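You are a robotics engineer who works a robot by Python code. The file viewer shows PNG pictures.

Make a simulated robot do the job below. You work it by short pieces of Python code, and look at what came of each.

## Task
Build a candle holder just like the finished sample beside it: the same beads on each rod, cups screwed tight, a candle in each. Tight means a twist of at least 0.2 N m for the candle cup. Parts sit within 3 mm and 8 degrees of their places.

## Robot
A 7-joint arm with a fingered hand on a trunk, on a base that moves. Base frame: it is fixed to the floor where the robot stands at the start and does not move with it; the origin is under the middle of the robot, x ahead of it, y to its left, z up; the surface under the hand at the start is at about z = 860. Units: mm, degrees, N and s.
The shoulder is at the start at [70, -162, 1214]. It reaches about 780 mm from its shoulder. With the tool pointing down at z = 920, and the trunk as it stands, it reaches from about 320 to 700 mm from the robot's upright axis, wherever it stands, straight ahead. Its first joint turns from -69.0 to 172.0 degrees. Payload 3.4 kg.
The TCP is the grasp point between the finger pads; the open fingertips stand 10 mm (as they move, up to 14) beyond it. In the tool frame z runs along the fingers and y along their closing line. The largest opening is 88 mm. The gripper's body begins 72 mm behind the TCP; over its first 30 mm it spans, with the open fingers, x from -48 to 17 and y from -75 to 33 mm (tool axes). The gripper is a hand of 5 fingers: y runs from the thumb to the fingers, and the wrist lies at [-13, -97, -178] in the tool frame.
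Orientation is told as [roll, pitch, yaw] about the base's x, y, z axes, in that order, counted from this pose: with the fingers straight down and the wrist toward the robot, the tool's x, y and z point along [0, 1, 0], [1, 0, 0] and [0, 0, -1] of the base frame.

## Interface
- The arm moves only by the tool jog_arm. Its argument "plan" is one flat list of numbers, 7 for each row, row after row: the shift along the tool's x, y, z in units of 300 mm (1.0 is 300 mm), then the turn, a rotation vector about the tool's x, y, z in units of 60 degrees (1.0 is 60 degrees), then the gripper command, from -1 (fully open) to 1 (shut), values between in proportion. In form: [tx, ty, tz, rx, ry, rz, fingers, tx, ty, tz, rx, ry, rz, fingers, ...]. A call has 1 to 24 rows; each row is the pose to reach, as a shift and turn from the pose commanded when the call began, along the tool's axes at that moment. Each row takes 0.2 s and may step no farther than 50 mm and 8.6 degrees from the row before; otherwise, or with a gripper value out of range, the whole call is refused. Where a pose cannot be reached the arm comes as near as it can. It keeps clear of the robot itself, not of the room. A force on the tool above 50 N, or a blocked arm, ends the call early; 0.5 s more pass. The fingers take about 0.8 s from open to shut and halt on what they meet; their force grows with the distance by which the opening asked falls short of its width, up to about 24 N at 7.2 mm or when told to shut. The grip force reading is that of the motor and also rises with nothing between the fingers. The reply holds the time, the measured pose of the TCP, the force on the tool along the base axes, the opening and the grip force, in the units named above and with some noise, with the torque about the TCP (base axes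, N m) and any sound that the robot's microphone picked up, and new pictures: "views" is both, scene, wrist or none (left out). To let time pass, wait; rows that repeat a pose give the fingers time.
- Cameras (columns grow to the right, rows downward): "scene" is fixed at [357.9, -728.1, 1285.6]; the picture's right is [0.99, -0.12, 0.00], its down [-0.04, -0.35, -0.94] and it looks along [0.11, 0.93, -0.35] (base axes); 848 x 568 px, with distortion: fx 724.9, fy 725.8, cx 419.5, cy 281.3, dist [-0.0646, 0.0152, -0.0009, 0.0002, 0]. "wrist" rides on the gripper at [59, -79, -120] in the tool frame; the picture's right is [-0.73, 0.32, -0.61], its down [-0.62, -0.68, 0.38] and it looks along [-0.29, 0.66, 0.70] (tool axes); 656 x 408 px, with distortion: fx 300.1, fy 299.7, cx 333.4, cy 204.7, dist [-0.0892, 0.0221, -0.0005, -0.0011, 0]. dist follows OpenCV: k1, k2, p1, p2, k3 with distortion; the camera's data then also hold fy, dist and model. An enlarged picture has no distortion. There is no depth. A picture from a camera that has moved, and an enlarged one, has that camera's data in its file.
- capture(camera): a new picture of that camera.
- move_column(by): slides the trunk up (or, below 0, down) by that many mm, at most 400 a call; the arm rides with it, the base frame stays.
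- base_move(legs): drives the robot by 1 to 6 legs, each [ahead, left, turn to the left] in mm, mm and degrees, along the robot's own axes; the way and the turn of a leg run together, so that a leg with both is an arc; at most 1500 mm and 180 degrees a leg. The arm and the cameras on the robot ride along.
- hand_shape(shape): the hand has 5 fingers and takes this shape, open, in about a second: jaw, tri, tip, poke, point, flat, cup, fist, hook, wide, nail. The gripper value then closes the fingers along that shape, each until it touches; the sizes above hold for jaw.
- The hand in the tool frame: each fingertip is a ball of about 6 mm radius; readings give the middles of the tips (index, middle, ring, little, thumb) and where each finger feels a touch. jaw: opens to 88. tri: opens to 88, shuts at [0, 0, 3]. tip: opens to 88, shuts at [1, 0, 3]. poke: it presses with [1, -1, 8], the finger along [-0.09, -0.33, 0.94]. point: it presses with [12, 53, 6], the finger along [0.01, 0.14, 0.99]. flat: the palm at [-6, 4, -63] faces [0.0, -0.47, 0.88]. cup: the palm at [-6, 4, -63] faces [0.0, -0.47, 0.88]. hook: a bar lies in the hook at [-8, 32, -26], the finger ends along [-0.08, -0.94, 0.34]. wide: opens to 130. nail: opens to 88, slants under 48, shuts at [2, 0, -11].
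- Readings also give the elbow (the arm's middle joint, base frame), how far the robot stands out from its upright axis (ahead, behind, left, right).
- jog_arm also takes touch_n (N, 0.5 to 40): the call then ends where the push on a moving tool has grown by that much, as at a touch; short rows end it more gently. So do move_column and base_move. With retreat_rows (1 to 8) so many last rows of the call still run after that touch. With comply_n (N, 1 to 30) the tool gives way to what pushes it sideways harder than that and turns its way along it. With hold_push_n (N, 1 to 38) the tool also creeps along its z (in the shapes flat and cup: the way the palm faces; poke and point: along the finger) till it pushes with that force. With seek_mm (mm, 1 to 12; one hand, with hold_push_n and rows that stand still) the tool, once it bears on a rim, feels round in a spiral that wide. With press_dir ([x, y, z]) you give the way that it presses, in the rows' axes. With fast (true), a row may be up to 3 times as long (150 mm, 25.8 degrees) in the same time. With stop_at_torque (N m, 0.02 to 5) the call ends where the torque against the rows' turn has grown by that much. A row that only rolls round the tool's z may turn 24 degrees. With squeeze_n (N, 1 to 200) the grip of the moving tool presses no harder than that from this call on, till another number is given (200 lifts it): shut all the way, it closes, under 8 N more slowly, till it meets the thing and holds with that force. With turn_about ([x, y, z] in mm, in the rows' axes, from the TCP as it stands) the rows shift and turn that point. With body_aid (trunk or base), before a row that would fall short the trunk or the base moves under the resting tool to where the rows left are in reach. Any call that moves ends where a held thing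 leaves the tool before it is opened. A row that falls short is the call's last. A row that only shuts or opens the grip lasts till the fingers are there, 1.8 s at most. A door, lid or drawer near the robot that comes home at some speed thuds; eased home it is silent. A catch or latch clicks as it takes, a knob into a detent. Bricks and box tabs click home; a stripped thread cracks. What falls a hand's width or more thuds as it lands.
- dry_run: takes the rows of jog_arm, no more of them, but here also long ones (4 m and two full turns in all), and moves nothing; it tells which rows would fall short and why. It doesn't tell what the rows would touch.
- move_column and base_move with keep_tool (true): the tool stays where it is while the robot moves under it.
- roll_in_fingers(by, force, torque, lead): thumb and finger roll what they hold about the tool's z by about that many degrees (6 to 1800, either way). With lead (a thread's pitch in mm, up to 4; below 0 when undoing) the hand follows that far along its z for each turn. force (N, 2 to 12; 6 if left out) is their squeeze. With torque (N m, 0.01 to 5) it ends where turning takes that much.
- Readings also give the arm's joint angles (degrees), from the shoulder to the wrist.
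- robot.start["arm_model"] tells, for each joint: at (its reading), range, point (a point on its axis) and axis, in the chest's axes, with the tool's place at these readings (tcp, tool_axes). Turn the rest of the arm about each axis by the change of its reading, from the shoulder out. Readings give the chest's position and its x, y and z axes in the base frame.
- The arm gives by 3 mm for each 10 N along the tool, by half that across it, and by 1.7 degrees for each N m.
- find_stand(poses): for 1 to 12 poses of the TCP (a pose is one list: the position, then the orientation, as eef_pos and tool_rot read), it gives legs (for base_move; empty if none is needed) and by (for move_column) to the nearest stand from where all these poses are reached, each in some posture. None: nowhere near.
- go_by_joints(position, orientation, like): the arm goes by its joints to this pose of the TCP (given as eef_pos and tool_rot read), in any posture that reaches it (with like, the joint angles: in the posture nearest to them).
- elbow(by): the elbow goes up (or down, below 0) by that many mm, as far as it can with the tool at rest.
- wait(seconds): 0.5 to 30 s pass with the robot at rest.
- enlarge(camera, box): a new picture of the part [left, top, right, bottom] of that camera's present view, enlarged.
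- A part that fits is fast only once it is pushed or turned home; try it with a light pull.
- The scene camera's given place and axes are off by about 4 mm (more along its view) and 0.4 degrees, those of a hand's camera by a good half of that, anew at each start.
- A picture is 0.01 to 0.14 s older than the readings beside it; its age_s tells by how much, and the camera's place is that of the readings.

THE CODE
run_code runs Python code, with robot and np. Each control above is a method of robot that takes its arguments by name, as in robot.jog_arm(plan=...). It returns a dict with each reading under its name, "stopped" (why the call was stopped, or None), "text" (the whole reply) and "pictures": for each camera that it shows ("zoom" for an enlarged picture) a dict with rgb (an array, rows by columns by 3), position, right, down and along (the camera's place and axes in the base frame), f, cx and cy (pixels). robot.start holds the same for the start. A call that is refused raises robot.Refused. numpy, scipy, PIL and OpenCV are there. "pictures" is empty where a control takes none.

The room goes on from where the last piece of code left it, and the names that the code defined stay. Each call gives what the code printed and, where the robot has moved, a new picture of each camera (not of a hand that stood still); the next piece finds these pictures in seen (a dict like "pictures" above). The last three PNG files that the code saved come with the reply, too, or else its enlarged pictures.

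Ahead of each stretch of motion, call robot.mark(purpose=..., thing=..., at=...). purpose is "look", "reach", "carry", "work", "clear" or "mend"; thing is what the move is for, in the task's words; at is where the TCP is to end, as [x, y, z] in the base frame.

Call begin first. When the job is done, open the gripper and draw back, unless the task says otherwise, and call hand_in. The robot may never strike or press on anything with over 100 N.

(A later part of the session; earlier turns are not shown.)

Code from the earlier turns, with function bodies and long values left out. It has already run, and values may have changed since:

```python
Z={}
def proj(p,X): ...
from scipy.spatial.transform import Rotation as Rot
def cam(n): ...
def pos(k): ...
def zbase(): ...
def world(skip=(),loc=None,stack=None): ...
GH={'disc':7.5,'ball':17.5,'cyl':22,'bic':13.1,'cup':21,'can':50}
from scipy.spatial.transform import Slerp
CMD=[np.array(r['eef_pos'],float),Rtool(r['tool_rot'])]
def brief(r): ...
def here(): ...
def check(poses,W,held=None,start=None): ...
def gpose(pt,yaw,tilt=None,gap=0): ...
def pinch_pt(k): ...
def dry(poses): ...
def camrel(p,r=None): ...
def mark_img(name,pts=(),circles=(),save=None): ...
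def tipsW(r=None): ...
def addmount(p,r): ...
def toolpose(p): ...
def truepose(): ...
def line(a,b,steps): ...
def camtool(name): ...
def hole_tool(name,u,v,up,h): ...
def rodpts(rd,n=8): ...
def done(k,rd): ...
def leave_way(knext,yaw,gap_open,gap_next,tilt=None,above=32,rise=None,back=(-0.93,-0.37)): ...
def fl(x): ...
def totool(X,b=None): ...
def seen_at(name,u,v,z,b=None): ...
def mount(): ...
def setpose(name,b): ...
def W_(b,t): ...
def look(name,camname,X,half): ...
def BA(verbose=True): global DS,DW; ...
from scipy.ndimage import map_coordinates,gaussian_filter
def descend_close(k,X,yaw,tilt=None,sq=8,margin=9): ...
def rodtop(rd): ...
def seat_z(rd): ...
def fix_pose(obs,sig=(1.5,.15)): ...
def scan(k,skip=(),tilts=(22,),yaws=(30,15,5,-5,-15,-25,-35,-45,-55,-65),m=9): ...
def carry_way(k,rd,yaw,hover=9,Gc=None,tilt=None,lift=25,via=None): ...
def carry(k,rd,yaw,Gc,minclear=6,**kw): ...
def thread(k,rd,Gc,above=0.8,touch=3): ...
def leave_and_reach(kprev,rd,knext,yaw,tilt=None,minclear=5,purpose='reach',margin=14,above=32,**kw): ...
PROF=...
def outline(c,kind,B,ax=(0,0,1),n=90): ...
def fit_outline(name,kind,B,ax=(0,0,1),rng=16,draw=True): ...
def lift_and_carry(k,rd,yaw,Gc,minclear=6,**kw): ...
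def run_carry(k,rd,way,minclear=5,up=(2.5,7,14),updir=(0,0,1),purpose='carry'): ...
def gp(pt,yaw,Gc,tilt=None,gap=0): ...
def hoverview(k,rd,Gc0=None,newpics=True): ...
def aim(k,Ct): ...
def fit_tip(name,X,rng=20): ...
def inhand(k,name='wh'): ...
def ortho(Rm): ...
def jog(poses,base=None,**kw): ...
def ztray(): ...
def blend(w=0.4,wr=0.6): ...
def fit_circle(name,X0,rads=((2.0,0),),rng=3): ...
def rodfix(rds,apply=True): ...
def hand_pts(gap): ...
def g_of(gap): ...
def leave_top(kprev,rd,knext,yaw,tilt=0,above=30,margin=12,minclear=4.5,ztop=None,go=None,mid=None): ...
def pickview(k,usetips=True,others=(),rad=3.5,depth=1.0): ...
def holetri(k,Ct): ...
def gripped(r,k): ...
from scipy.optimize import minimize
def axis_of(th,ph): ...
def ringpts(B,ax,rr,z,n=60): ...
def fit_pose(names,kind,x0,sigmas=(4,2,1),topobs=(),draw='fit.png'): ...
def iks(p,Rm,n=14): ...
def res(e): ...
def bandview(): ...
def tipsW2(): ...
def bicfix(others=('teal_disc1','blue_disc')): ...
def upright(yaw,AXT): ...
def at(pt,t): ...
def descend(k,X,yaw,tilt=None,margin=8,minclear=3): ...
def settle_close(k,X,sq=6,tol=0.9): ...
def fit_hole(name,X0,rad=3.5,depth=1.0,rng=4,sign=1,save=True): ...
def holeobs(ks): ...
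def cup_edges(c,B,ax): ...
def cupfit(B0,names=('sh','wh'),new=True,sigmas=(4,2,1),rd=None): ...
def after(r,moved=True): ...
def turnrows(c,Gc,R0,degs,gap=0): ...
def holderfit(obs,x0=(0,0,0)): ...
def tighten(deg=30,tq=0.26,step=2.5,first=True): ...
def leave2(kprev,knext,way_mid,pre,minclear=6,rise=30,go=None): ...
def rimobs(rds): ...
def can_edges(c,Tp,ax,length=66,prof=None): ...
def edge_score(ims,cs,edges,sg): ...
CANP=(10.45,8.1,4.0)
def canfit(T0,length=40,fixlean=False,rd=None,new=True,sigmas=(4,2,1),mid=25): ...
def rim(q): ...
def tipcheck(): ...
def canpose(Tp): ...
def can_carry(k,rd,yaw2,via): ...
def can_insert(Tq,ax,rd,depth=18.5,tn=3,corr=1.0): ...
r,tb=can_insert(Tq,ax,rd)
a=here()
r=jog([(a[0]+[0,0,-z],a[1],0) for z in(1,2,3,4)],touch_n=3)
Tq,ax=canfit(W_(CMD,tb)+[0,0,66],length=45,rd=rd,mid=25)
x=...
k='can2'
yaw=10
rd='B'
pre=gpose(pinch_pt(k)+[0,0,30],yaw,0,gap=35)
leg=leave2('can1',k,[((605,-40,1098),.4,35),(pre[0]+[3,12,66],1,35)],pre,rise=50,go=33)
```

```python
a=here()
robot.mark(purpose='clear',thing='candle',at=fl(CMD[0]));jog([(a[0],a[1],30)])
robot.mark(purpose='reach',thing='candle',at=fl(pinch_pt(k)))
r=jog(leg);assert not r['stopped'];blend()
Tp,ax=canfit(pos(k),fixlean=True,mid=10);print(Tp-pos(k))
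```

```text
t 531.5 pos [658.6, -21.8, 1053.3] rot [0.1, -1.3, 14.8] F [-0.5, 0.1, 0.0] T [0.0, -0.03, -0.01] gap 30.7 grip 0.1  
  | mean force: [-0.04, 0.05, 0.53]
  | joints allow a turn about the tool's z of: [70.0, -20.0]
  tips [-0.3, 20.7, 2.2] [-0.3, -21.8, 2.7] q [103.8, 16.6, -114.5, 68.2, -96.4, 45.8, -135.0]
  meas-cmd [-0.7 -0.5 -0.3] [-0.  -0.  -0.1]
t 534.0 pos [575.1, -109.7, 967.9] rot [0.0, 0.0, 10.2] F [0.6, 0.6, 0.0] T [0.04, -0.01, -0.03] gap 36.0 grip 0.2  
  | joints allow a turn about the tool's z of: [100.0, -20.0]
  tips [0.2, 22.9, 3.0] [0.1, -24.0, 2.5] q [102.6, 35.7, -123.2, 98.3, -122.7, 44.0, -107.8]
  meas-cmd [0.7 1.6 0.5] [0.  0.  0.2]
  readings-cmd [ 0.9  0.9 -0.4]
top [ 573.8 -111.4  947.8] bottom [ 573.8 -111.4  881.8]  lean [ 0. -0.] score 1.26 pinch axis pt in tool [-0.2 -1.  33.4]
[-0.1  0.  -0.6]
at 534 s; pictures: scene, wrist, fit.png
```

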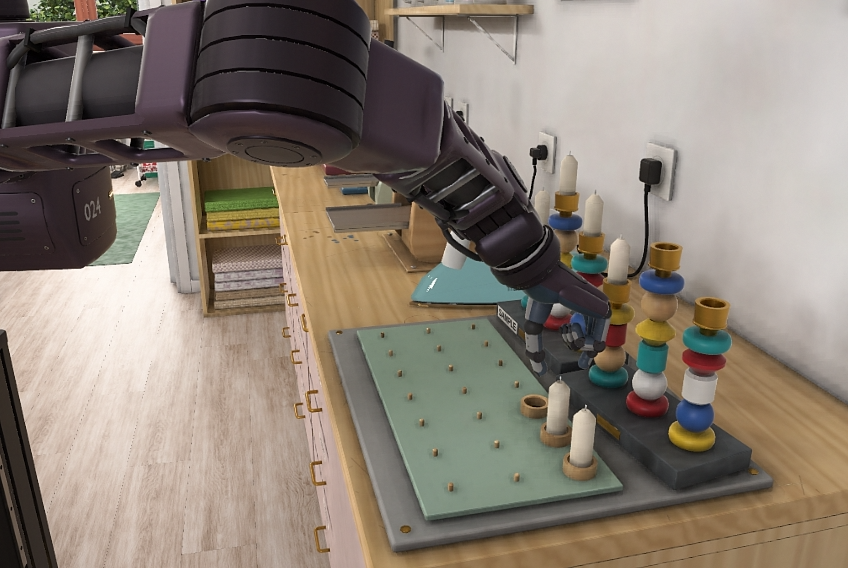

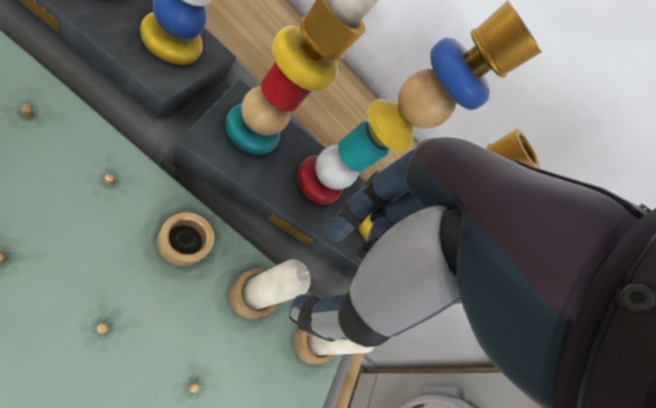

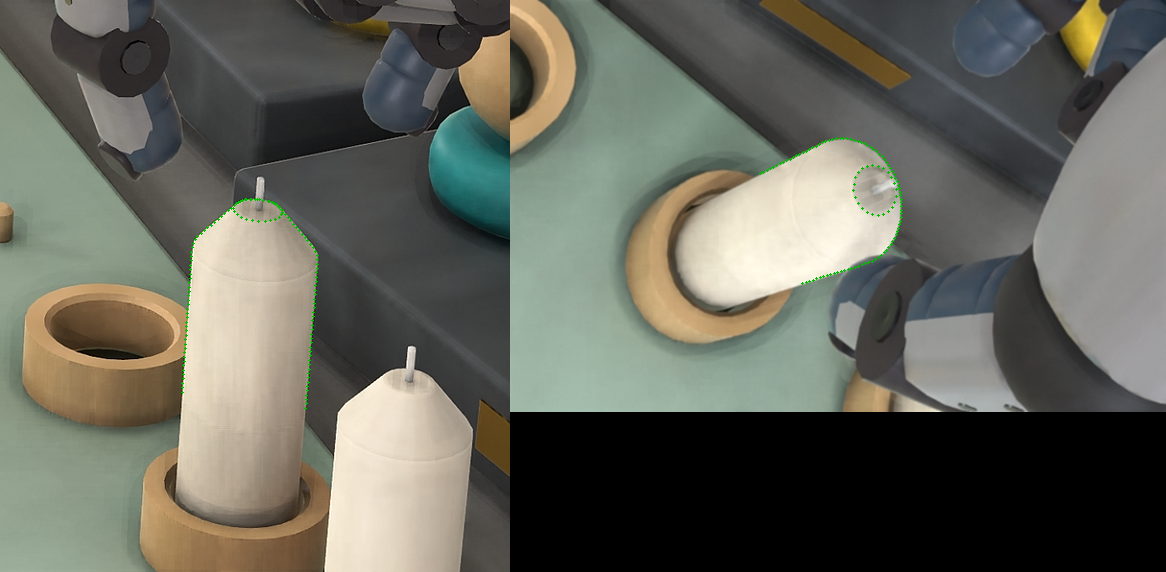

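```python
Tp=np.array([573.85,-111.4,948.1])
r=descend(k,Tp,yaw,tilt=0,margin=9);assert not r['stopped'];blend(0.3)
canpose(Tp)
```

```text
clear (np.float64(17.2), 'can3', 3)
t 535.2 pos [575.2, -111.8, 936.8] rot [-0.1, 0.0, 10.3] F [0.0, 1.0, 0.8] T [0.01, -0.04, 0.03] gap 29.5 grip 0.1  
  | joints allow a turn about the tool's z of: [100.0, -20.0]
  tips [0.1, 20.7, 3.2] [0.1, -20.8, 2.1] q [98.2, 35.2, -123.1, 96.6, -127.7, 42.6, -105.1]
  meas-cmd [ 0.9 -0.5 -0.3] [-0.1 -0.   0.3]
  readings-cmd [-0.  -0.  -0.8]
  tip [ 8. -1.] 0.31
  tip [ 6. -1.] 0.48
hand offset [ 0.  -0.2  0. ]
pinch axis pt in tool [ 0.2 -0.5  2.8]
at 535 s; pictures: scene, wrist, fit.png
```

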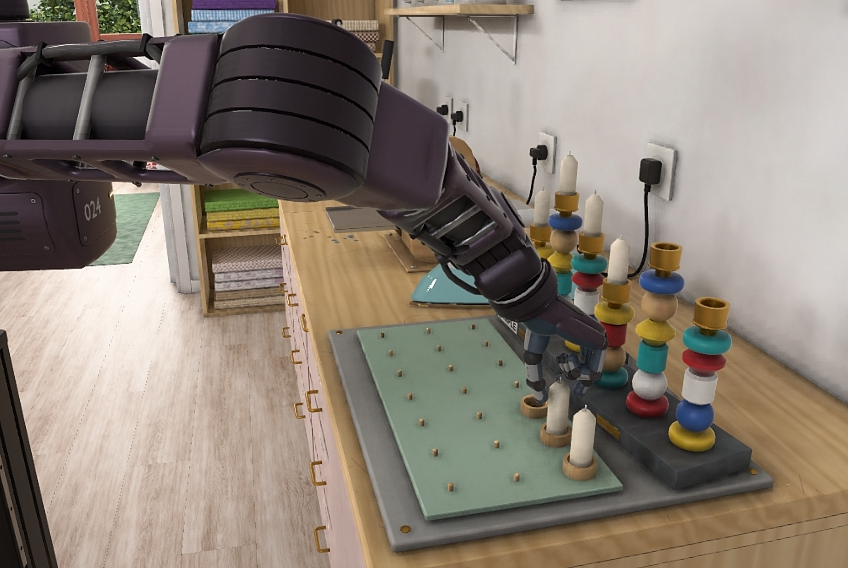

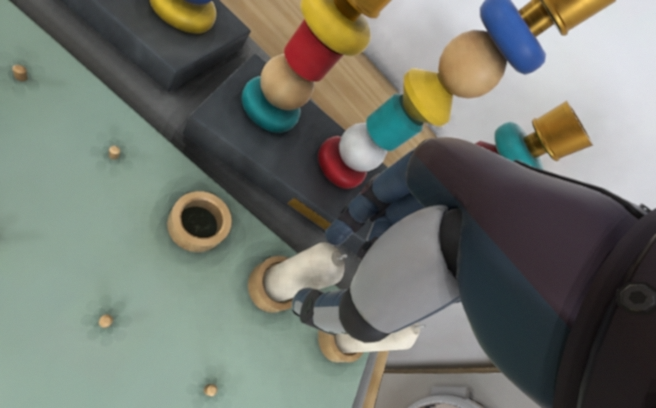

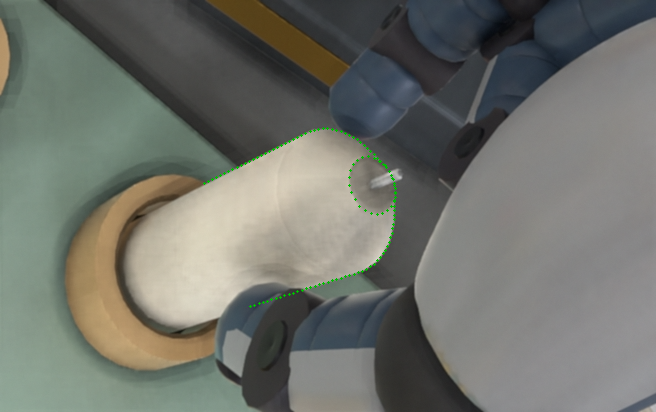

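```python
a=here();r=jog([(a[0],a[1],0)],squeeze_n=7)
assert 15<r['finger_gap']<20
Gc=np.array([0,0.2,2.8]);c0=W_(CMD,Gc)
rows,c,dd,e=can_carry(k,rd,10,[(592,-108,1110)])
assert c[0]>4.5 and 'every row' in dd
robot.mark(purpose='carry',thing='candle',at=fl(rim(rd)+[0,0,GH['can']-18.5+3]))
r=jog(rows);assert not r['stopped'];blend()
Tq,ax=canfit(W_(CMD,Gc)+[0,0,14],length=66,rd=rd,mid=35)
```

```text
t 536.4 pos [575.3, -112.0, 937.0] rot [0.0, -0.1, 10.2] F [-0.2, 0.2, -0.2] T [-0.02, 0.01, -0.04] gap 17.9 grip 7.0  
  | mean force: [-0.17, 0.04, -0.05]
  | touch: [[-0.3, 10.6, 2.9], -, -, -, [1.0, -10.3, 1.5]]
  | joints allow a turn about the tool's z of: [100.0, -20.0]
  tips [1.1, 14.0, 2.5] [0.3, -15.7, 1.8] q [98.2, 35.2, -123.1, 96.6, -127.6, 42.6, -105.1]
  meas-cmd [ 0.9 -0.5  0.1] [ 0.1 -0.1  0. ]
11 (np.float64(5.4), 'cup3', 10) every row is in reach
[21.8, 36.9, 40.5, 47.3, 50.3, 50.3, 35.3, 20.5, 17.7, 10.5, 5.4]
t 539.9 pos [678.7, -87.9, 1141.6] rot [0.0, 0.0, 9.7] F [0.9, -1.0, 0.5] T [0.03, -0.01, -0.02] gap 18.3 grip 7.3  
  | touch: [[0.3, 10.2, 2.8], -, -, -, [1.5, -10.3, 1.5]]
  | joints allow a turn about the tool's z of: [60.0, -10.0]
  tips [0.2, 13.5, 3.6] [0.5, -14.2, 2.3] q [110.0, 20.4, -110.2, 59.1, -85.6, 56.1, -148.9]
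  meas-cmd [-0.2  0.4  1.3] [ 0.   0.  -0.3]
  readings-cmd [-0.7  0.1  1. ]
top [ 678.5  -87.4 1153. ] bottom [ 675.7  -87.6 1087.1] [-3.4  0.7  8.6] lean [2.4 0.2] score 1.13 pinch axis pt in tool [ 0.9 -0.6  1.6]
at 540 s; pictures: scene, wrist, fit.png
```

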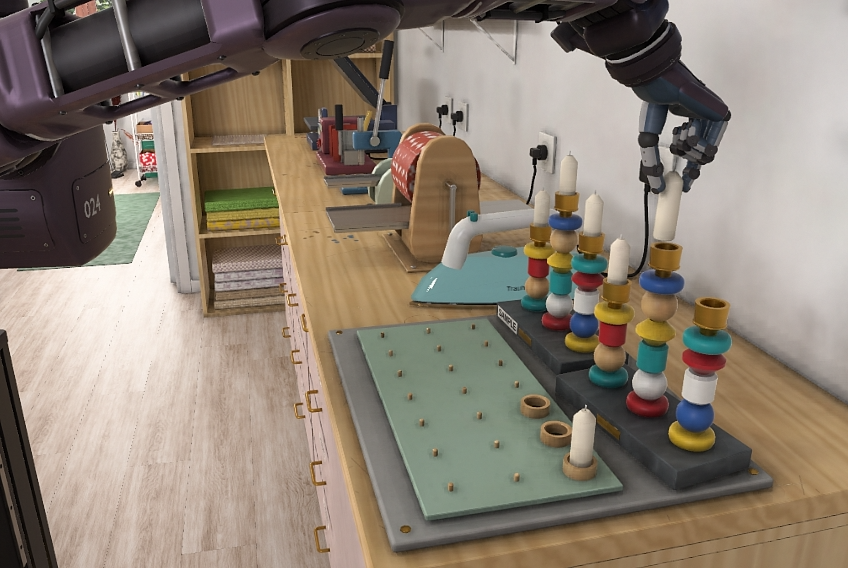

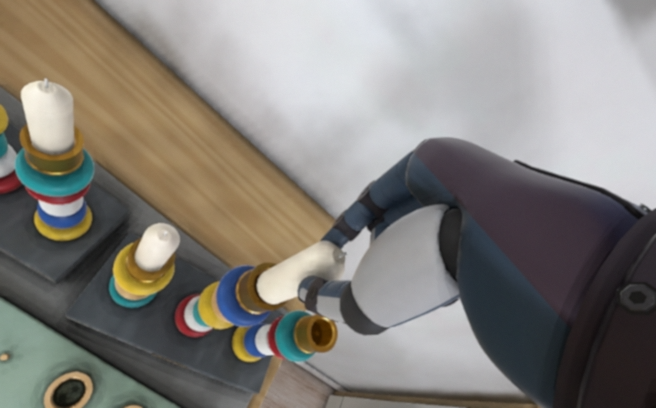

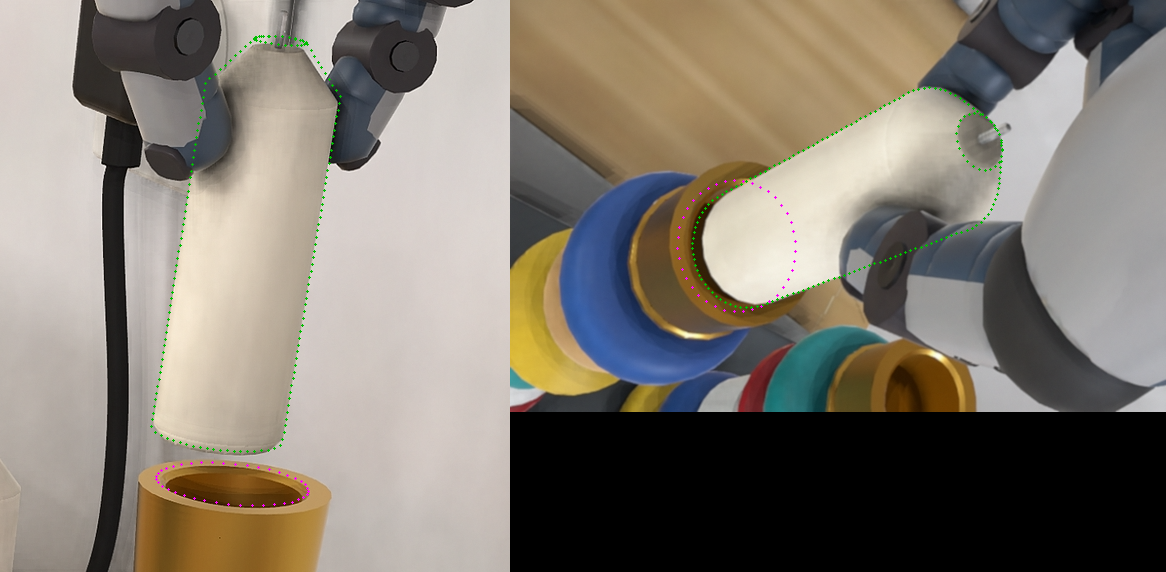

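```python
def can_edges(c,Tp,ax,length=66,prof=None):
    rr,sd,rt=prof or CANP
    PROF['_c']=([(rr,-length)] if length<66 else [(rr-1.3,-66),(rr,-64.5)])+[(rr,-sd),(rt,0)]
    p,n=outline(c,'_c',Tp,ax,n=150);w=np.ones(len(p))
    if length<66:
        bot=proj(c,ringpts(Tp,ax,rr,-length,48));w=(np.linalg.norm(p[:,None]-bot[None],axis=2).min(1)>7)*1.
    q=proj(c,ringpts(Tp,ax,rt,0,24));tg=np.roll(q,-1,0)-np.roll(q,1,0);tg/=np.linalg.norm(tg,axis=1)[:,None]
    return np.vstack([p,q]),np.vstack([n,np.c_[tg[:,1],-tg[:,0]]]),np.r_[w,np.ones(24)*.5]
ob_=rimobs('BC')
b=fix_pose(ob_,sig=(1.2,.05));CMD[:]=[b[0],ortho(b[1])]
Tq,ax=canfit(Tq-[0,0,1],length=66,rd=rd,mid=35)
Tq,ax=canfit(Tq,length=66,rd=rd,mid=35,sigmas=(2,1))
```

```text
B [ 1.7 -1.   0. ] 0.42
C [ 1.6 -1.5  0. ] 0.64
pose fix [-0.9  0.8 -0.9  0.   0.  -0. ] [-0.5  0.1]
top [ 678.4  -86.9 1151.8] bottom [ 675.9  -87.5 1085.8] [-3.2  0.9  7.4] lean [2.1 0.5] score 1.36 pinch axis pt in tool [0.5 0.2 2. ]
top [ 678.4  -86.8 1151.8] bottom [ 675.9  -87.5 1085.8] [-3.2  0.8  7.4] lean [2.1 0.5] score 1.38 pinch axis pt in tool [0.5 0.2 2. ]
at 540 s; pictures: fit.png
```

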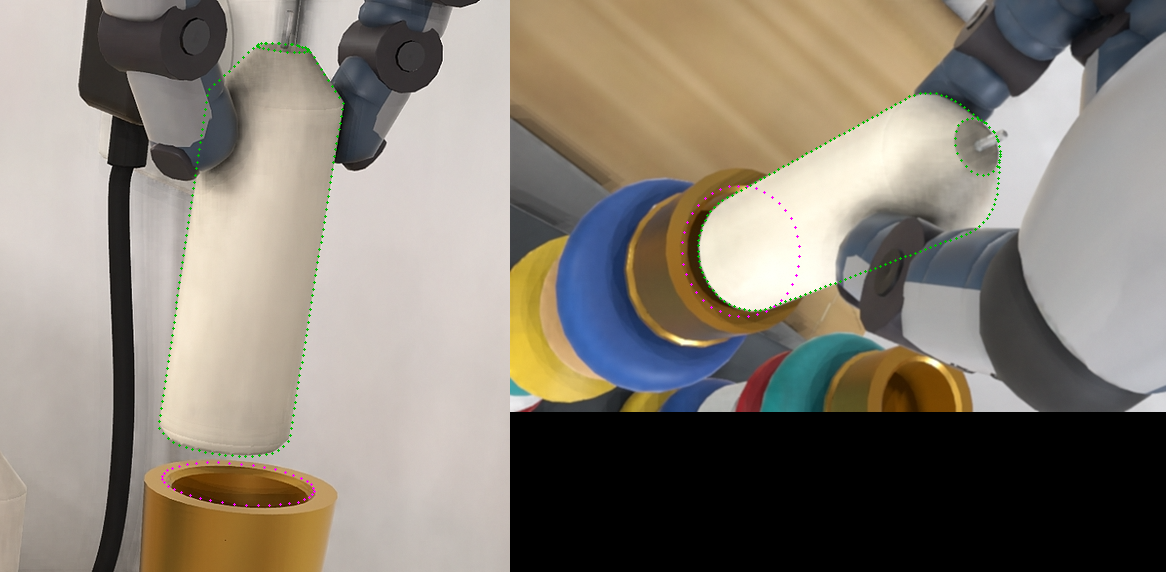

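```python
def can_insert(Tq,ax,rd,depth=22,tn=3,off=(0,0)):
    a=here();Bt=Tq-ax*66;tb=totool(Bt);up=np.array([0,0,1.])
    rv=np.cross(ax,up);Rn=Rot.from_rotvec(rv).as_matrix()@a[1];sl=Slerp([0,1],Rot.from_matrix([a[1],Rn]))
    h0=Bt[2]-rim(rd)[2];xy=rim(rd)[:2]+off;rows=[]
    for i,h in enumerate([h0-2,2.5,0,-3,-7,-11,-14.5,-17,-18.7,-20.3,-depth]):
        t=min(1,(i+1)/2);Ri=sl(t).as_matrix();P_=np.r_[Bt[:2]+(xy-Bt[:2])*t,rim(rd)[2]+h];rows.append((P_-Ri@tb,Ri,0))
    assert 'every row' in dry(rows)
    r=jog(rows,touch_n=tn)
    if r['stopped']: CMD[0][:2]=rows[-1][0][:2]
    print('foot by hand pose',W_(CMD,tb)-rim(rd));return r,tb
r,tb=can_insert(Tq,ax,rd,off=(0.2,0))
Tq,ax=canfit(W_(CMD,tb)+[0,0,66],length=45,rd=rd,mid=25)
print('top over rim',Tq[2]-rim(rd)[2])
```

```text
t 542.9 pos [678.6, -89.2, 1113.9] rot [0.1, -2.3, 9.7] F [0.2, 0.0, 0.7] T [-0.01, 0.05, 0.01] gap 17.2 grip 7.0 STOP stopped in row 11: the force on the tool changed by as much as was asked; the commanded pose now lies on the row's line, as far along as the tool got
  | touch: [[-0.3, 10.0, 3.3], -, -, -, [0.1, -10.6, 1.9]]
  | joints allow a turn about the tool's z of: [70.0, -10.0]
  | stopped in row 11: the force on the tool changed by as much as was asked; the commanded pose now lies on the row's line, as far along as the tool got
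  tips [0.2, 13.5, 3.6] [-0.1, -14.5, 1.5] q [109.0, 22.1, -113.8, 63.9, -89.1, 49.7, -143.6]
  meas-cmd [0. 0. 0.] [0. 0. 0.]
foot by hand pose [  0.3  -0.  -18.6]
top [ 680.   -88.9 1124.7] bottom [ 680.2  -88.9 1058.7] [  1.   -0.6 -19.7] lean [-0.1 -0. ] score 0.83 pinch axis pt in tool [-0.2  0.8  3.2]
top over rim 46.287790111928416
at 543 s; pictures: scene, wrist, fit.png
```

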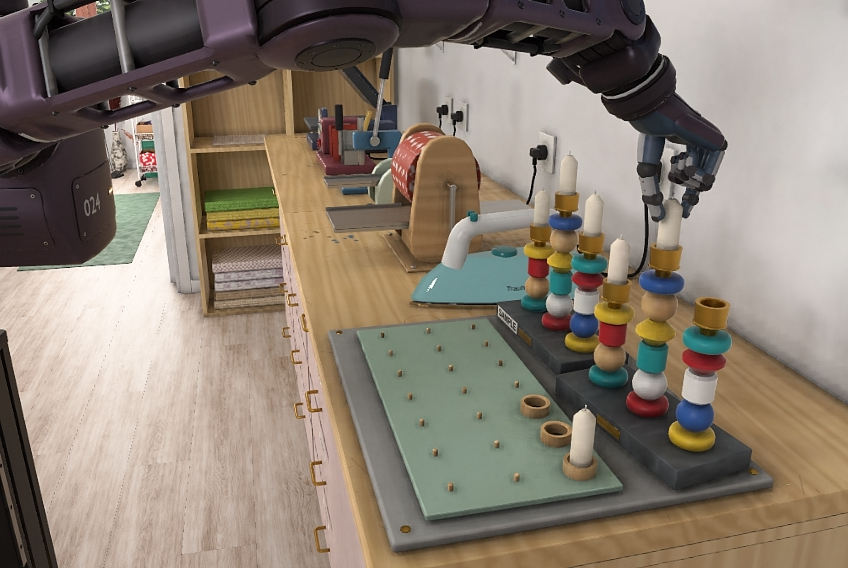

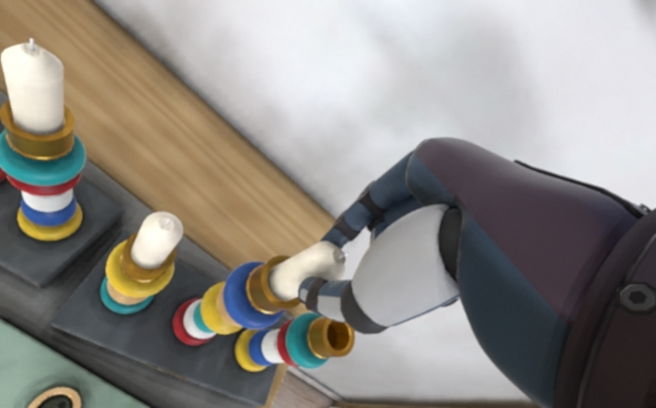

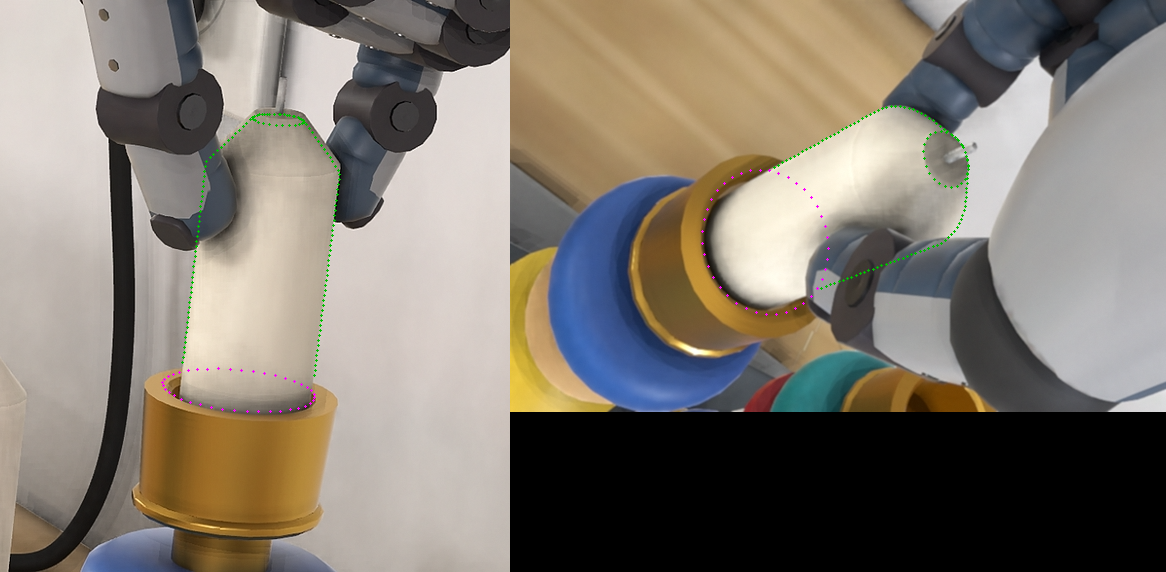

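```python
done('can2','B')
k='can3';yaw=5;rd='C'
pre=gpose(pinch_pt(k)+[0,0,30],yaw,0,gap=35)
leg=leave2('can2',k,[((620,-108,1158),.4,35),(pre[0]+[3,10,80],1,35)],pre,rise=50,go=33)
c2=check(leg[2:],world(),start=leg[1]);assert c2[0]>4.5 and 'every row' in dry(leg)
a=here()
robot.mark(purpose='clear',thing='candle',at=fl(CMD[0]));jog([(a[0],a[1],30)])
robot.mark(purpose='reach',thing='candle',at=fl(pinch_pt(k)))
r=jog(leg);assert not r['stopped'];blend()
Tp,ax=canfit(pos(k),fixlean=True,mid=10);print(Tp-pos(k))
```

```text
11 (np.float64(28.2), 'cup3', 0) (np.float64(7.4), 'can2', 0) every row is in reach
[2.5, 6.1, 20.4, 20.9, 33.2, 46.7, 58.3, 60.7, 33.6, 17.4, 12.2]
t 544.2 pos [678.8, -89.4, 1113.6] rot [0.1, -2.3, 9.7] F [0.1, -0.2, 0.4] T [-0.02, -0.01, 0.02] gap 31.3 grip 0.1  
  | mean force: [0.2, 0.03, 0.21]
  | joints allow a turn about the tool's z of: [70.0, -10.0]
  tips [0.1, 20.4, 2.3] [-0.1, -22.6, 2.3] q [109.0, 22.1, -113.8, 64.0, -89.1, 49.7, -143.5]
  meas-cmd [-0.3 -0.5 -0.3] [ 0. -0. -0.]
t 546.8 pos [583.0, -170.5, 968.5] rot [-0.1, 0.2, 5.2] F [-1.4, 0.6, 0.0] T [0.0, -0.03, 0.01] gap 34.5 grip 0.2  
  | joints allow a turn about the tool's z of: [100.0, -20.0]
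  tips [-0.1, 23.6, 2.6] [0.4, -23.6, 2.7] q [103.0, 41.9, -124.9, 96.6, -121.8, 42.4, -110.5]
  meas-cmd [ 1.8 -1.5  1.1] [-0.1  0.2  0.2]
  readings-cmd [ 0.5 -1.6  0.7]
top [ 580.4 -168.9  947.8] bottom [ 580.5 -168.9  881.8]  lean [-0.  0.] score 1.08 pinch axis pt in tool [ 0.8 -0.8 33.9]
[-0.2  0.1 -0.6]
at 547 s; pictures: scene, wrist, fit.png
```

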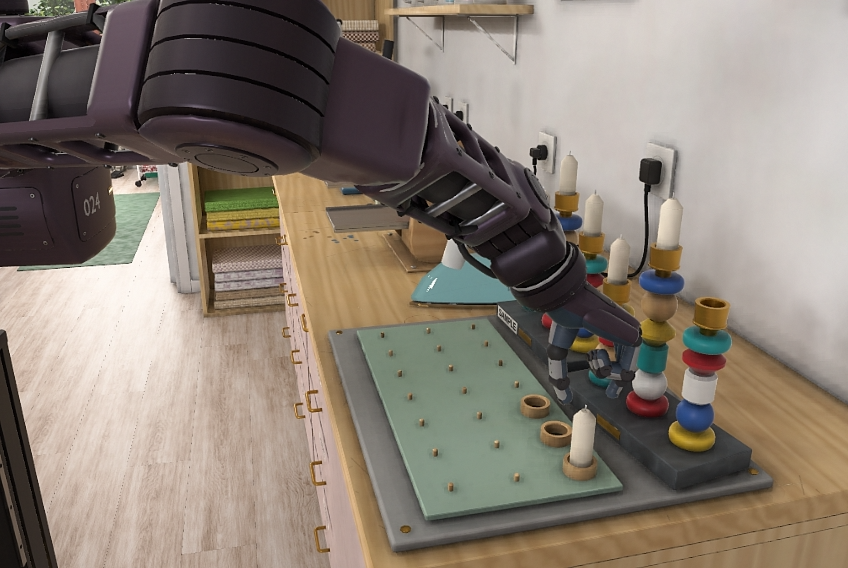

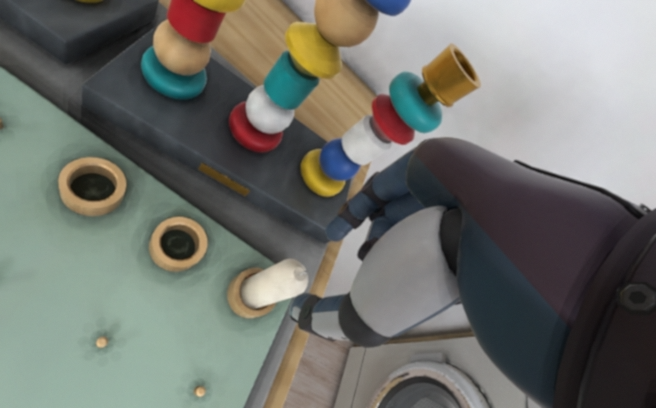

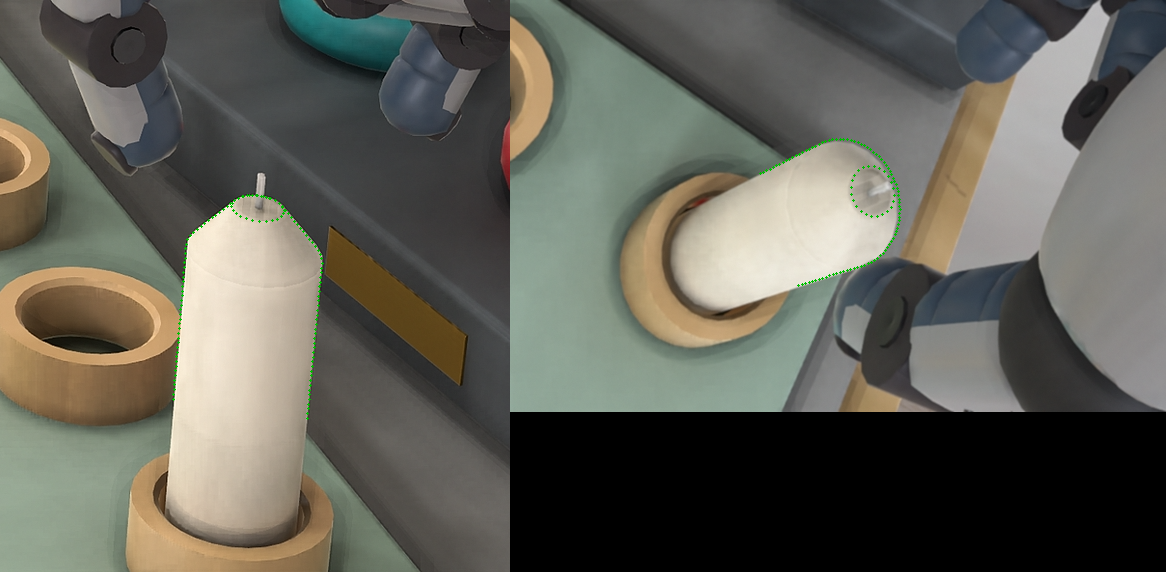

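```python
Tp=np.array([580.55,-168.95,948.1])
r=descend(k,Tp,yaw,tilt=0,margin=9);assert not r['stopped'];blend(0.3)
canpose(Tp)
```

```text
clear (np.float64(33.4), 'can3ring', 3)
t 548.0 pos [582.7, -168.1, 937.3] rot [-0.2, 0.1, 5.1] F [0.5, 0.3, 0.0] T [0.03, 0.0, 0.01] gap 31.9 grip 0.1  
  | joints allow a turn about the tool's z of: [100.0, -20.0]
  tips [0.1, 21.1, 2.7] [0.7, -21.2, 2.1] q [98.3, 40.9, -124.5, 94.6, -126.6, 40.8, -107.5]
  meas-cmd [1.7 0.8 0.2] [-0.2  0.1  0.1]
  readings-cmd [1.5 0.4 0.2]
  tip [  9. -10.] 0.39
  tip [ 9. -5.] 0.48
hand offset [0.8 0.5 0.7]
pinch axis pt in tool [-0.5 -1.8  3.7]
at 548 s; pictures: scene, wrist, fit.png
```

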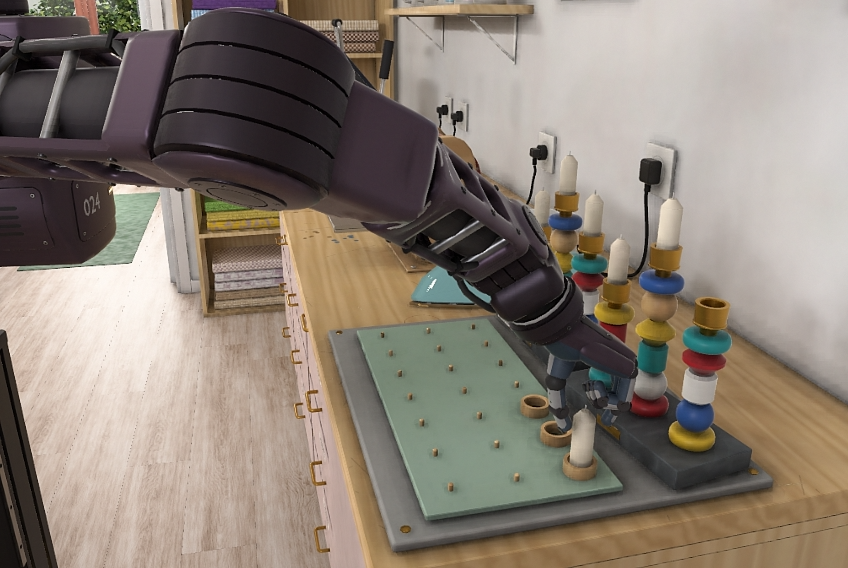

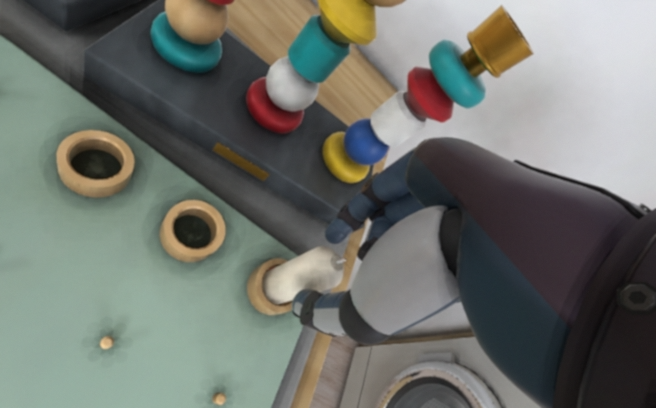

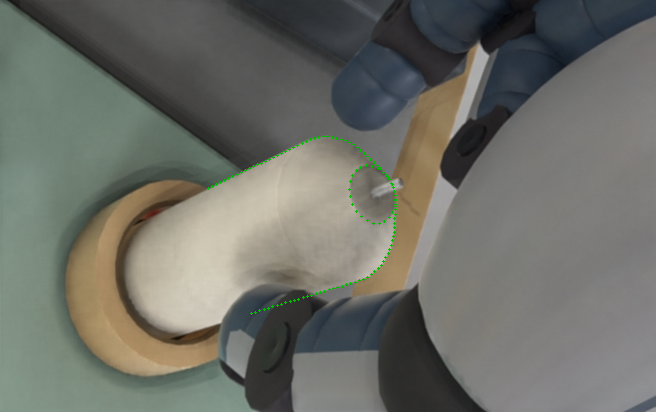

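```python
a=here();p=a[0]+a[1]@np.array([-0.4,-0.8,0.6])
r=jog([(p,a[1],a[2]-4),(p,a[1],0)],squeeze_n=7)
assert 15<r['finger_gap']<20
blend(0.5)
Gc=np.array([0,0.3,2.6]);c0=W_(CMD,Gc)
rows,c,dd,e=can_carry(k,rd,5,[(600,-168,1080)])
assert c[0]>4.5 and 'every row' in dd
robot.mark(purpose='carry',thing='candle',at=fl(rim(rd)+[0,0,GH['can']-18.5+3]))
r=jog(rows);assert not r['stopped'];blend()
ob_=rimobs('C')
Tq,ax=canfit(W_(CMD,Gc)+[0,0,14],length=66,rd=rd,mid=35)
```

```text
t 549.2 pos [580.7, -168.6, 935.8] rot [-0.2, 0.0, 5.1] F [0.5, 0.0, -0.4] T [0.04, 0.0, 0.06] gap 20.5 grip 6.8  
  | touch: [[-0.2, 11.1, 3.7], -, -, -, [-1.6, -10.5, 2.6]]
  | joints allow a turn about the tool's z of: [100.0, -20.0]
  tips [-0.5, 13.9, 2.7] [0.6, -15.2, 1.7] q [98.2, 41.0, -124.5, 94.9, -127.0, 40.9, -107.2]
  meas-cmd [-0.8  0.2 -1.4] [-0.1 -0.1  0.1]
Traceback (most recent call last):
  File "code172", line 3, in <module>
    assert 15<r['finger_gap']<20
           ^^^^^^^^^^^^^^^^^^^^^
AssertionError
at 549 s; pictures: scene, wrist
```

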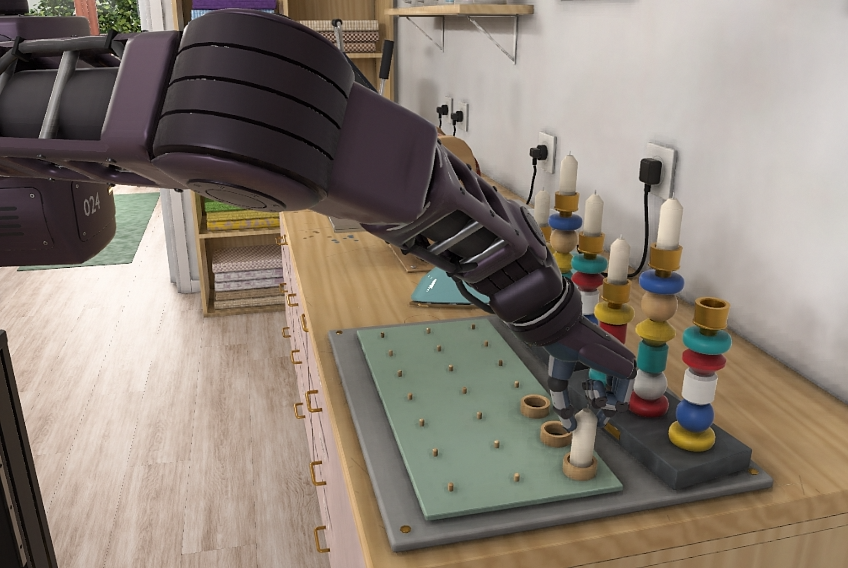

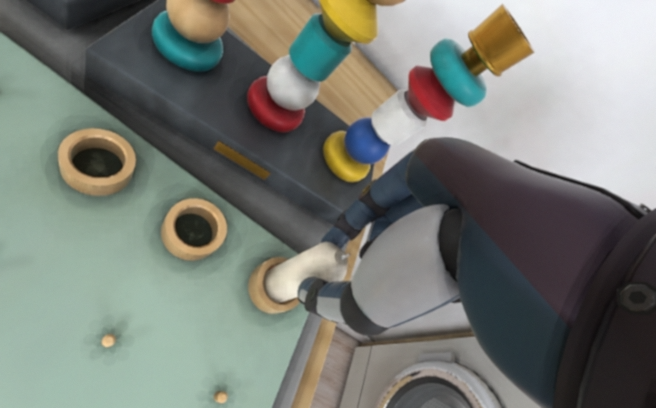

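```python
blend(0.5)
Tq,ax=canfit(Tp,length=48,mid=15)
```

```text
readings-cmd [-0.6 -0.1 -1.1]
top [ 581.9 -169.5  948.6] bottom [ 580.1 -169.4  882.6]  lean [ 1.5 -0. ] score 1.04 pinch axis pt in tool [-0.7  0.2  2. ]
at 549 s; pictures: fit.png
```

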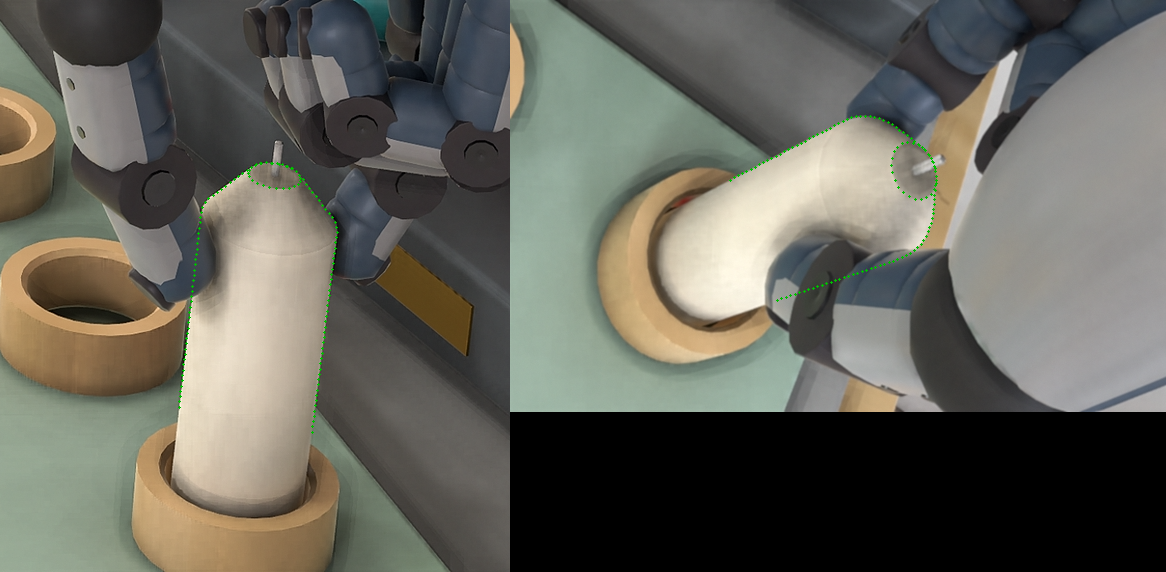

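```python
Gc=np.array([-0.4,-0.8,2.3]);c0=W_(CMD,Gc)
rows,c,dd,e=can_carry(k,rd,5,[(600,-168,1080)])
assert c[0]>4.5 and 'every row' in dd
robot.mark(purpose='carry',thing='candle',at=fl(rim(rd)+[0,0,GH['can']-18.5+3]))
r=jog(rows);assert not r['stopped'];blend()
ob_=rimobs('C')
Tq,ax=canfit(W_(CMD,[0,0.3,2.2])+[0,0,14],length=66,rd=rd,mid=35)
```

```text
10 (np.float64(5.0), 'cup2', 9) every row is in reach
[22.0, 44.0, 60.8, 62.2, 57.8, 37.7, 20.1, 17.4, 10.2, 5.0]
t 552.6 pos [697.0, -157.0, 1107.5] rot [0.2, -0.3, 4.8] F [0.4, 0.1, 0.8] T [-0.01, -0.02, 0.01] gap 19.7 grip 7.3  
  | touch: [[-0.2, 10.5, 3.0], -, -, -, [-1.3, -10.2, 1.3]]
  | joints allow a turn about the tool's z of: [60.0, -10.0]
  tips [-0.5, 13.9, 2.7] [-0.6, -13.8, 1.2] q [106.7, 24.6, -113.7, 54.2, -83.8, 51.4, -153.2]
  meas-cmd [-1.7 -2.2  1.7] [ 0.2 -0.3 -0.2]
  readings-cmd [-1.6 -3.1  1.1]
C [ 0.6 -0.3  0. ] 0.48
top [ 699.1 -156.8 1117.9] bottom [ 696.9 -156.5 1051.9] [-1.1 -1.2  7.4] lean [ 1.9 -0.3] score 0.98 pinch axis pt in tool [-0.7  0.5  2.4]
at 553 s; pictures: scene, wrist, fit.png
```

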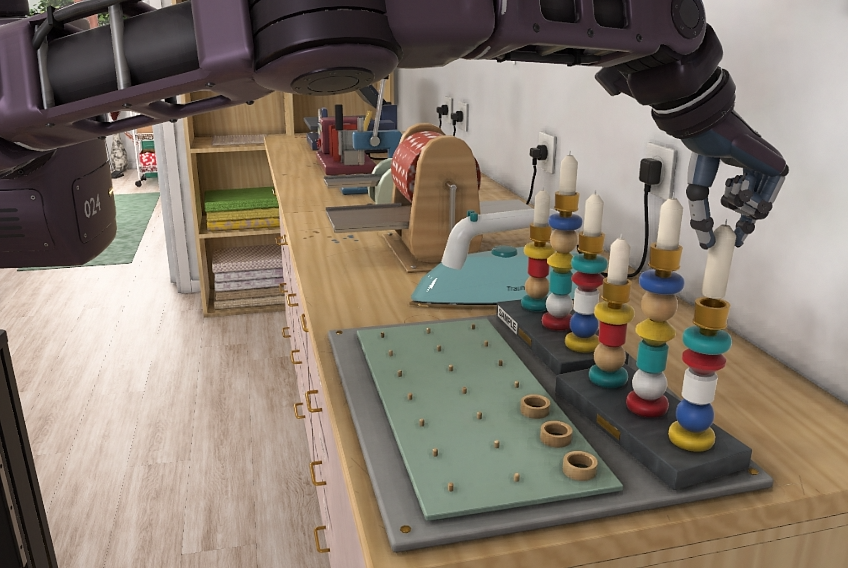

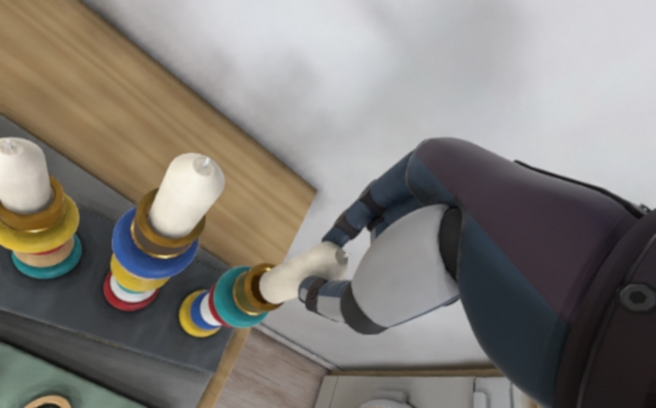

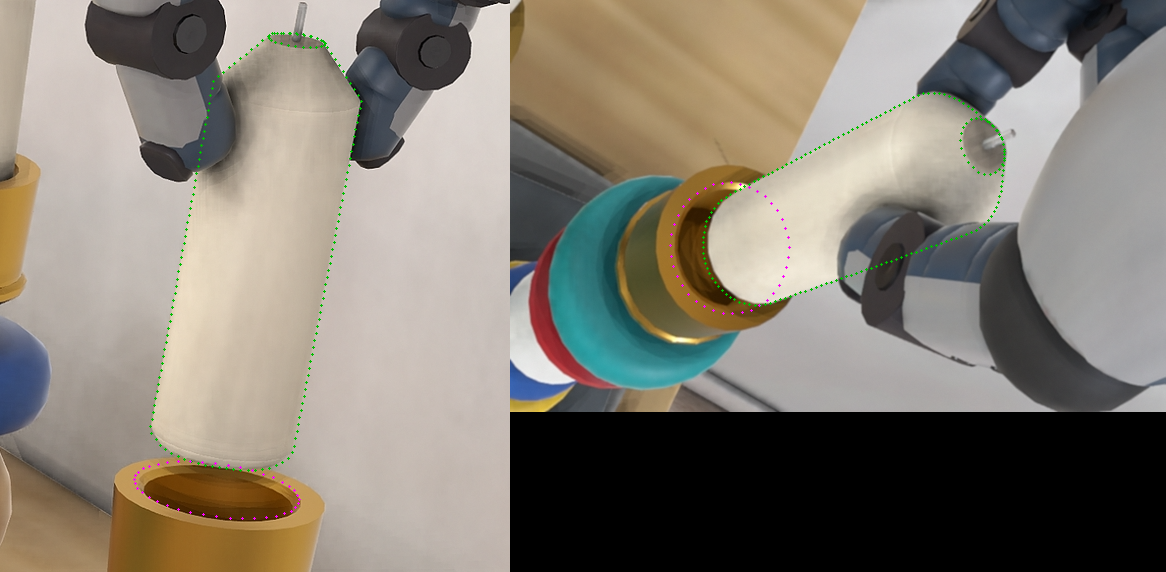

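```python
r,tb=can_insert(Tq,ax,rd,off=(-0.1,-0.7))
Tq,ax=canfit(W_(CMD,tb)+[0,0,66],length=45,rd=rd,mid=25)
print('top over rim',Tq[2]-rim(rd)[2])
```

```text
t 555.5 pos [696.8, -156.2, 1078.7] rot [0.0, -1.9, 4.9] F [0.5, 0.0, 0.6] T [-0.01, 0.0, 0.0] gap 19.7 grip 6.9 STOP stopped in row 11: the force on the tool changed by as much as was asked; the commanded pose now lies on the row's line, as far along as the tool got
  | touch: [[-0.4, 11.1, 3.3], -, -, -, [-1.5, -9.4, 1.7]]
  | joints allow a turn about the tool's z of: [60.0, -10.0]
  | stopped in row 11: the force on the tool changed by as much as was asked; the commanded pose now lies on the row's line, as far along as the tool got
  tips [-0.5, 13.9, 2.7] [-0.6, -13.8, 1.2] q [105.0, 25.8, -115.5, 58.3, -88.2, 46.7, -148.1]
  meas-cmd [0. 0. 0.] [0. 0. 0.]
foot by hand pose [ -0.3  -0.4 -20.2]
top [ 698.6 -156.1 1091.9] bottom [ 697.9 -156.7 1025.9] [ -0.1  -1.4 -18.6] lean [0.6 0.5] score 0.65 pinch axis pt in tool [-1.   1.1  0.8]
top over rim 47.37732024649449
at 555 s; pictures: scene, wrist, fit.png
```

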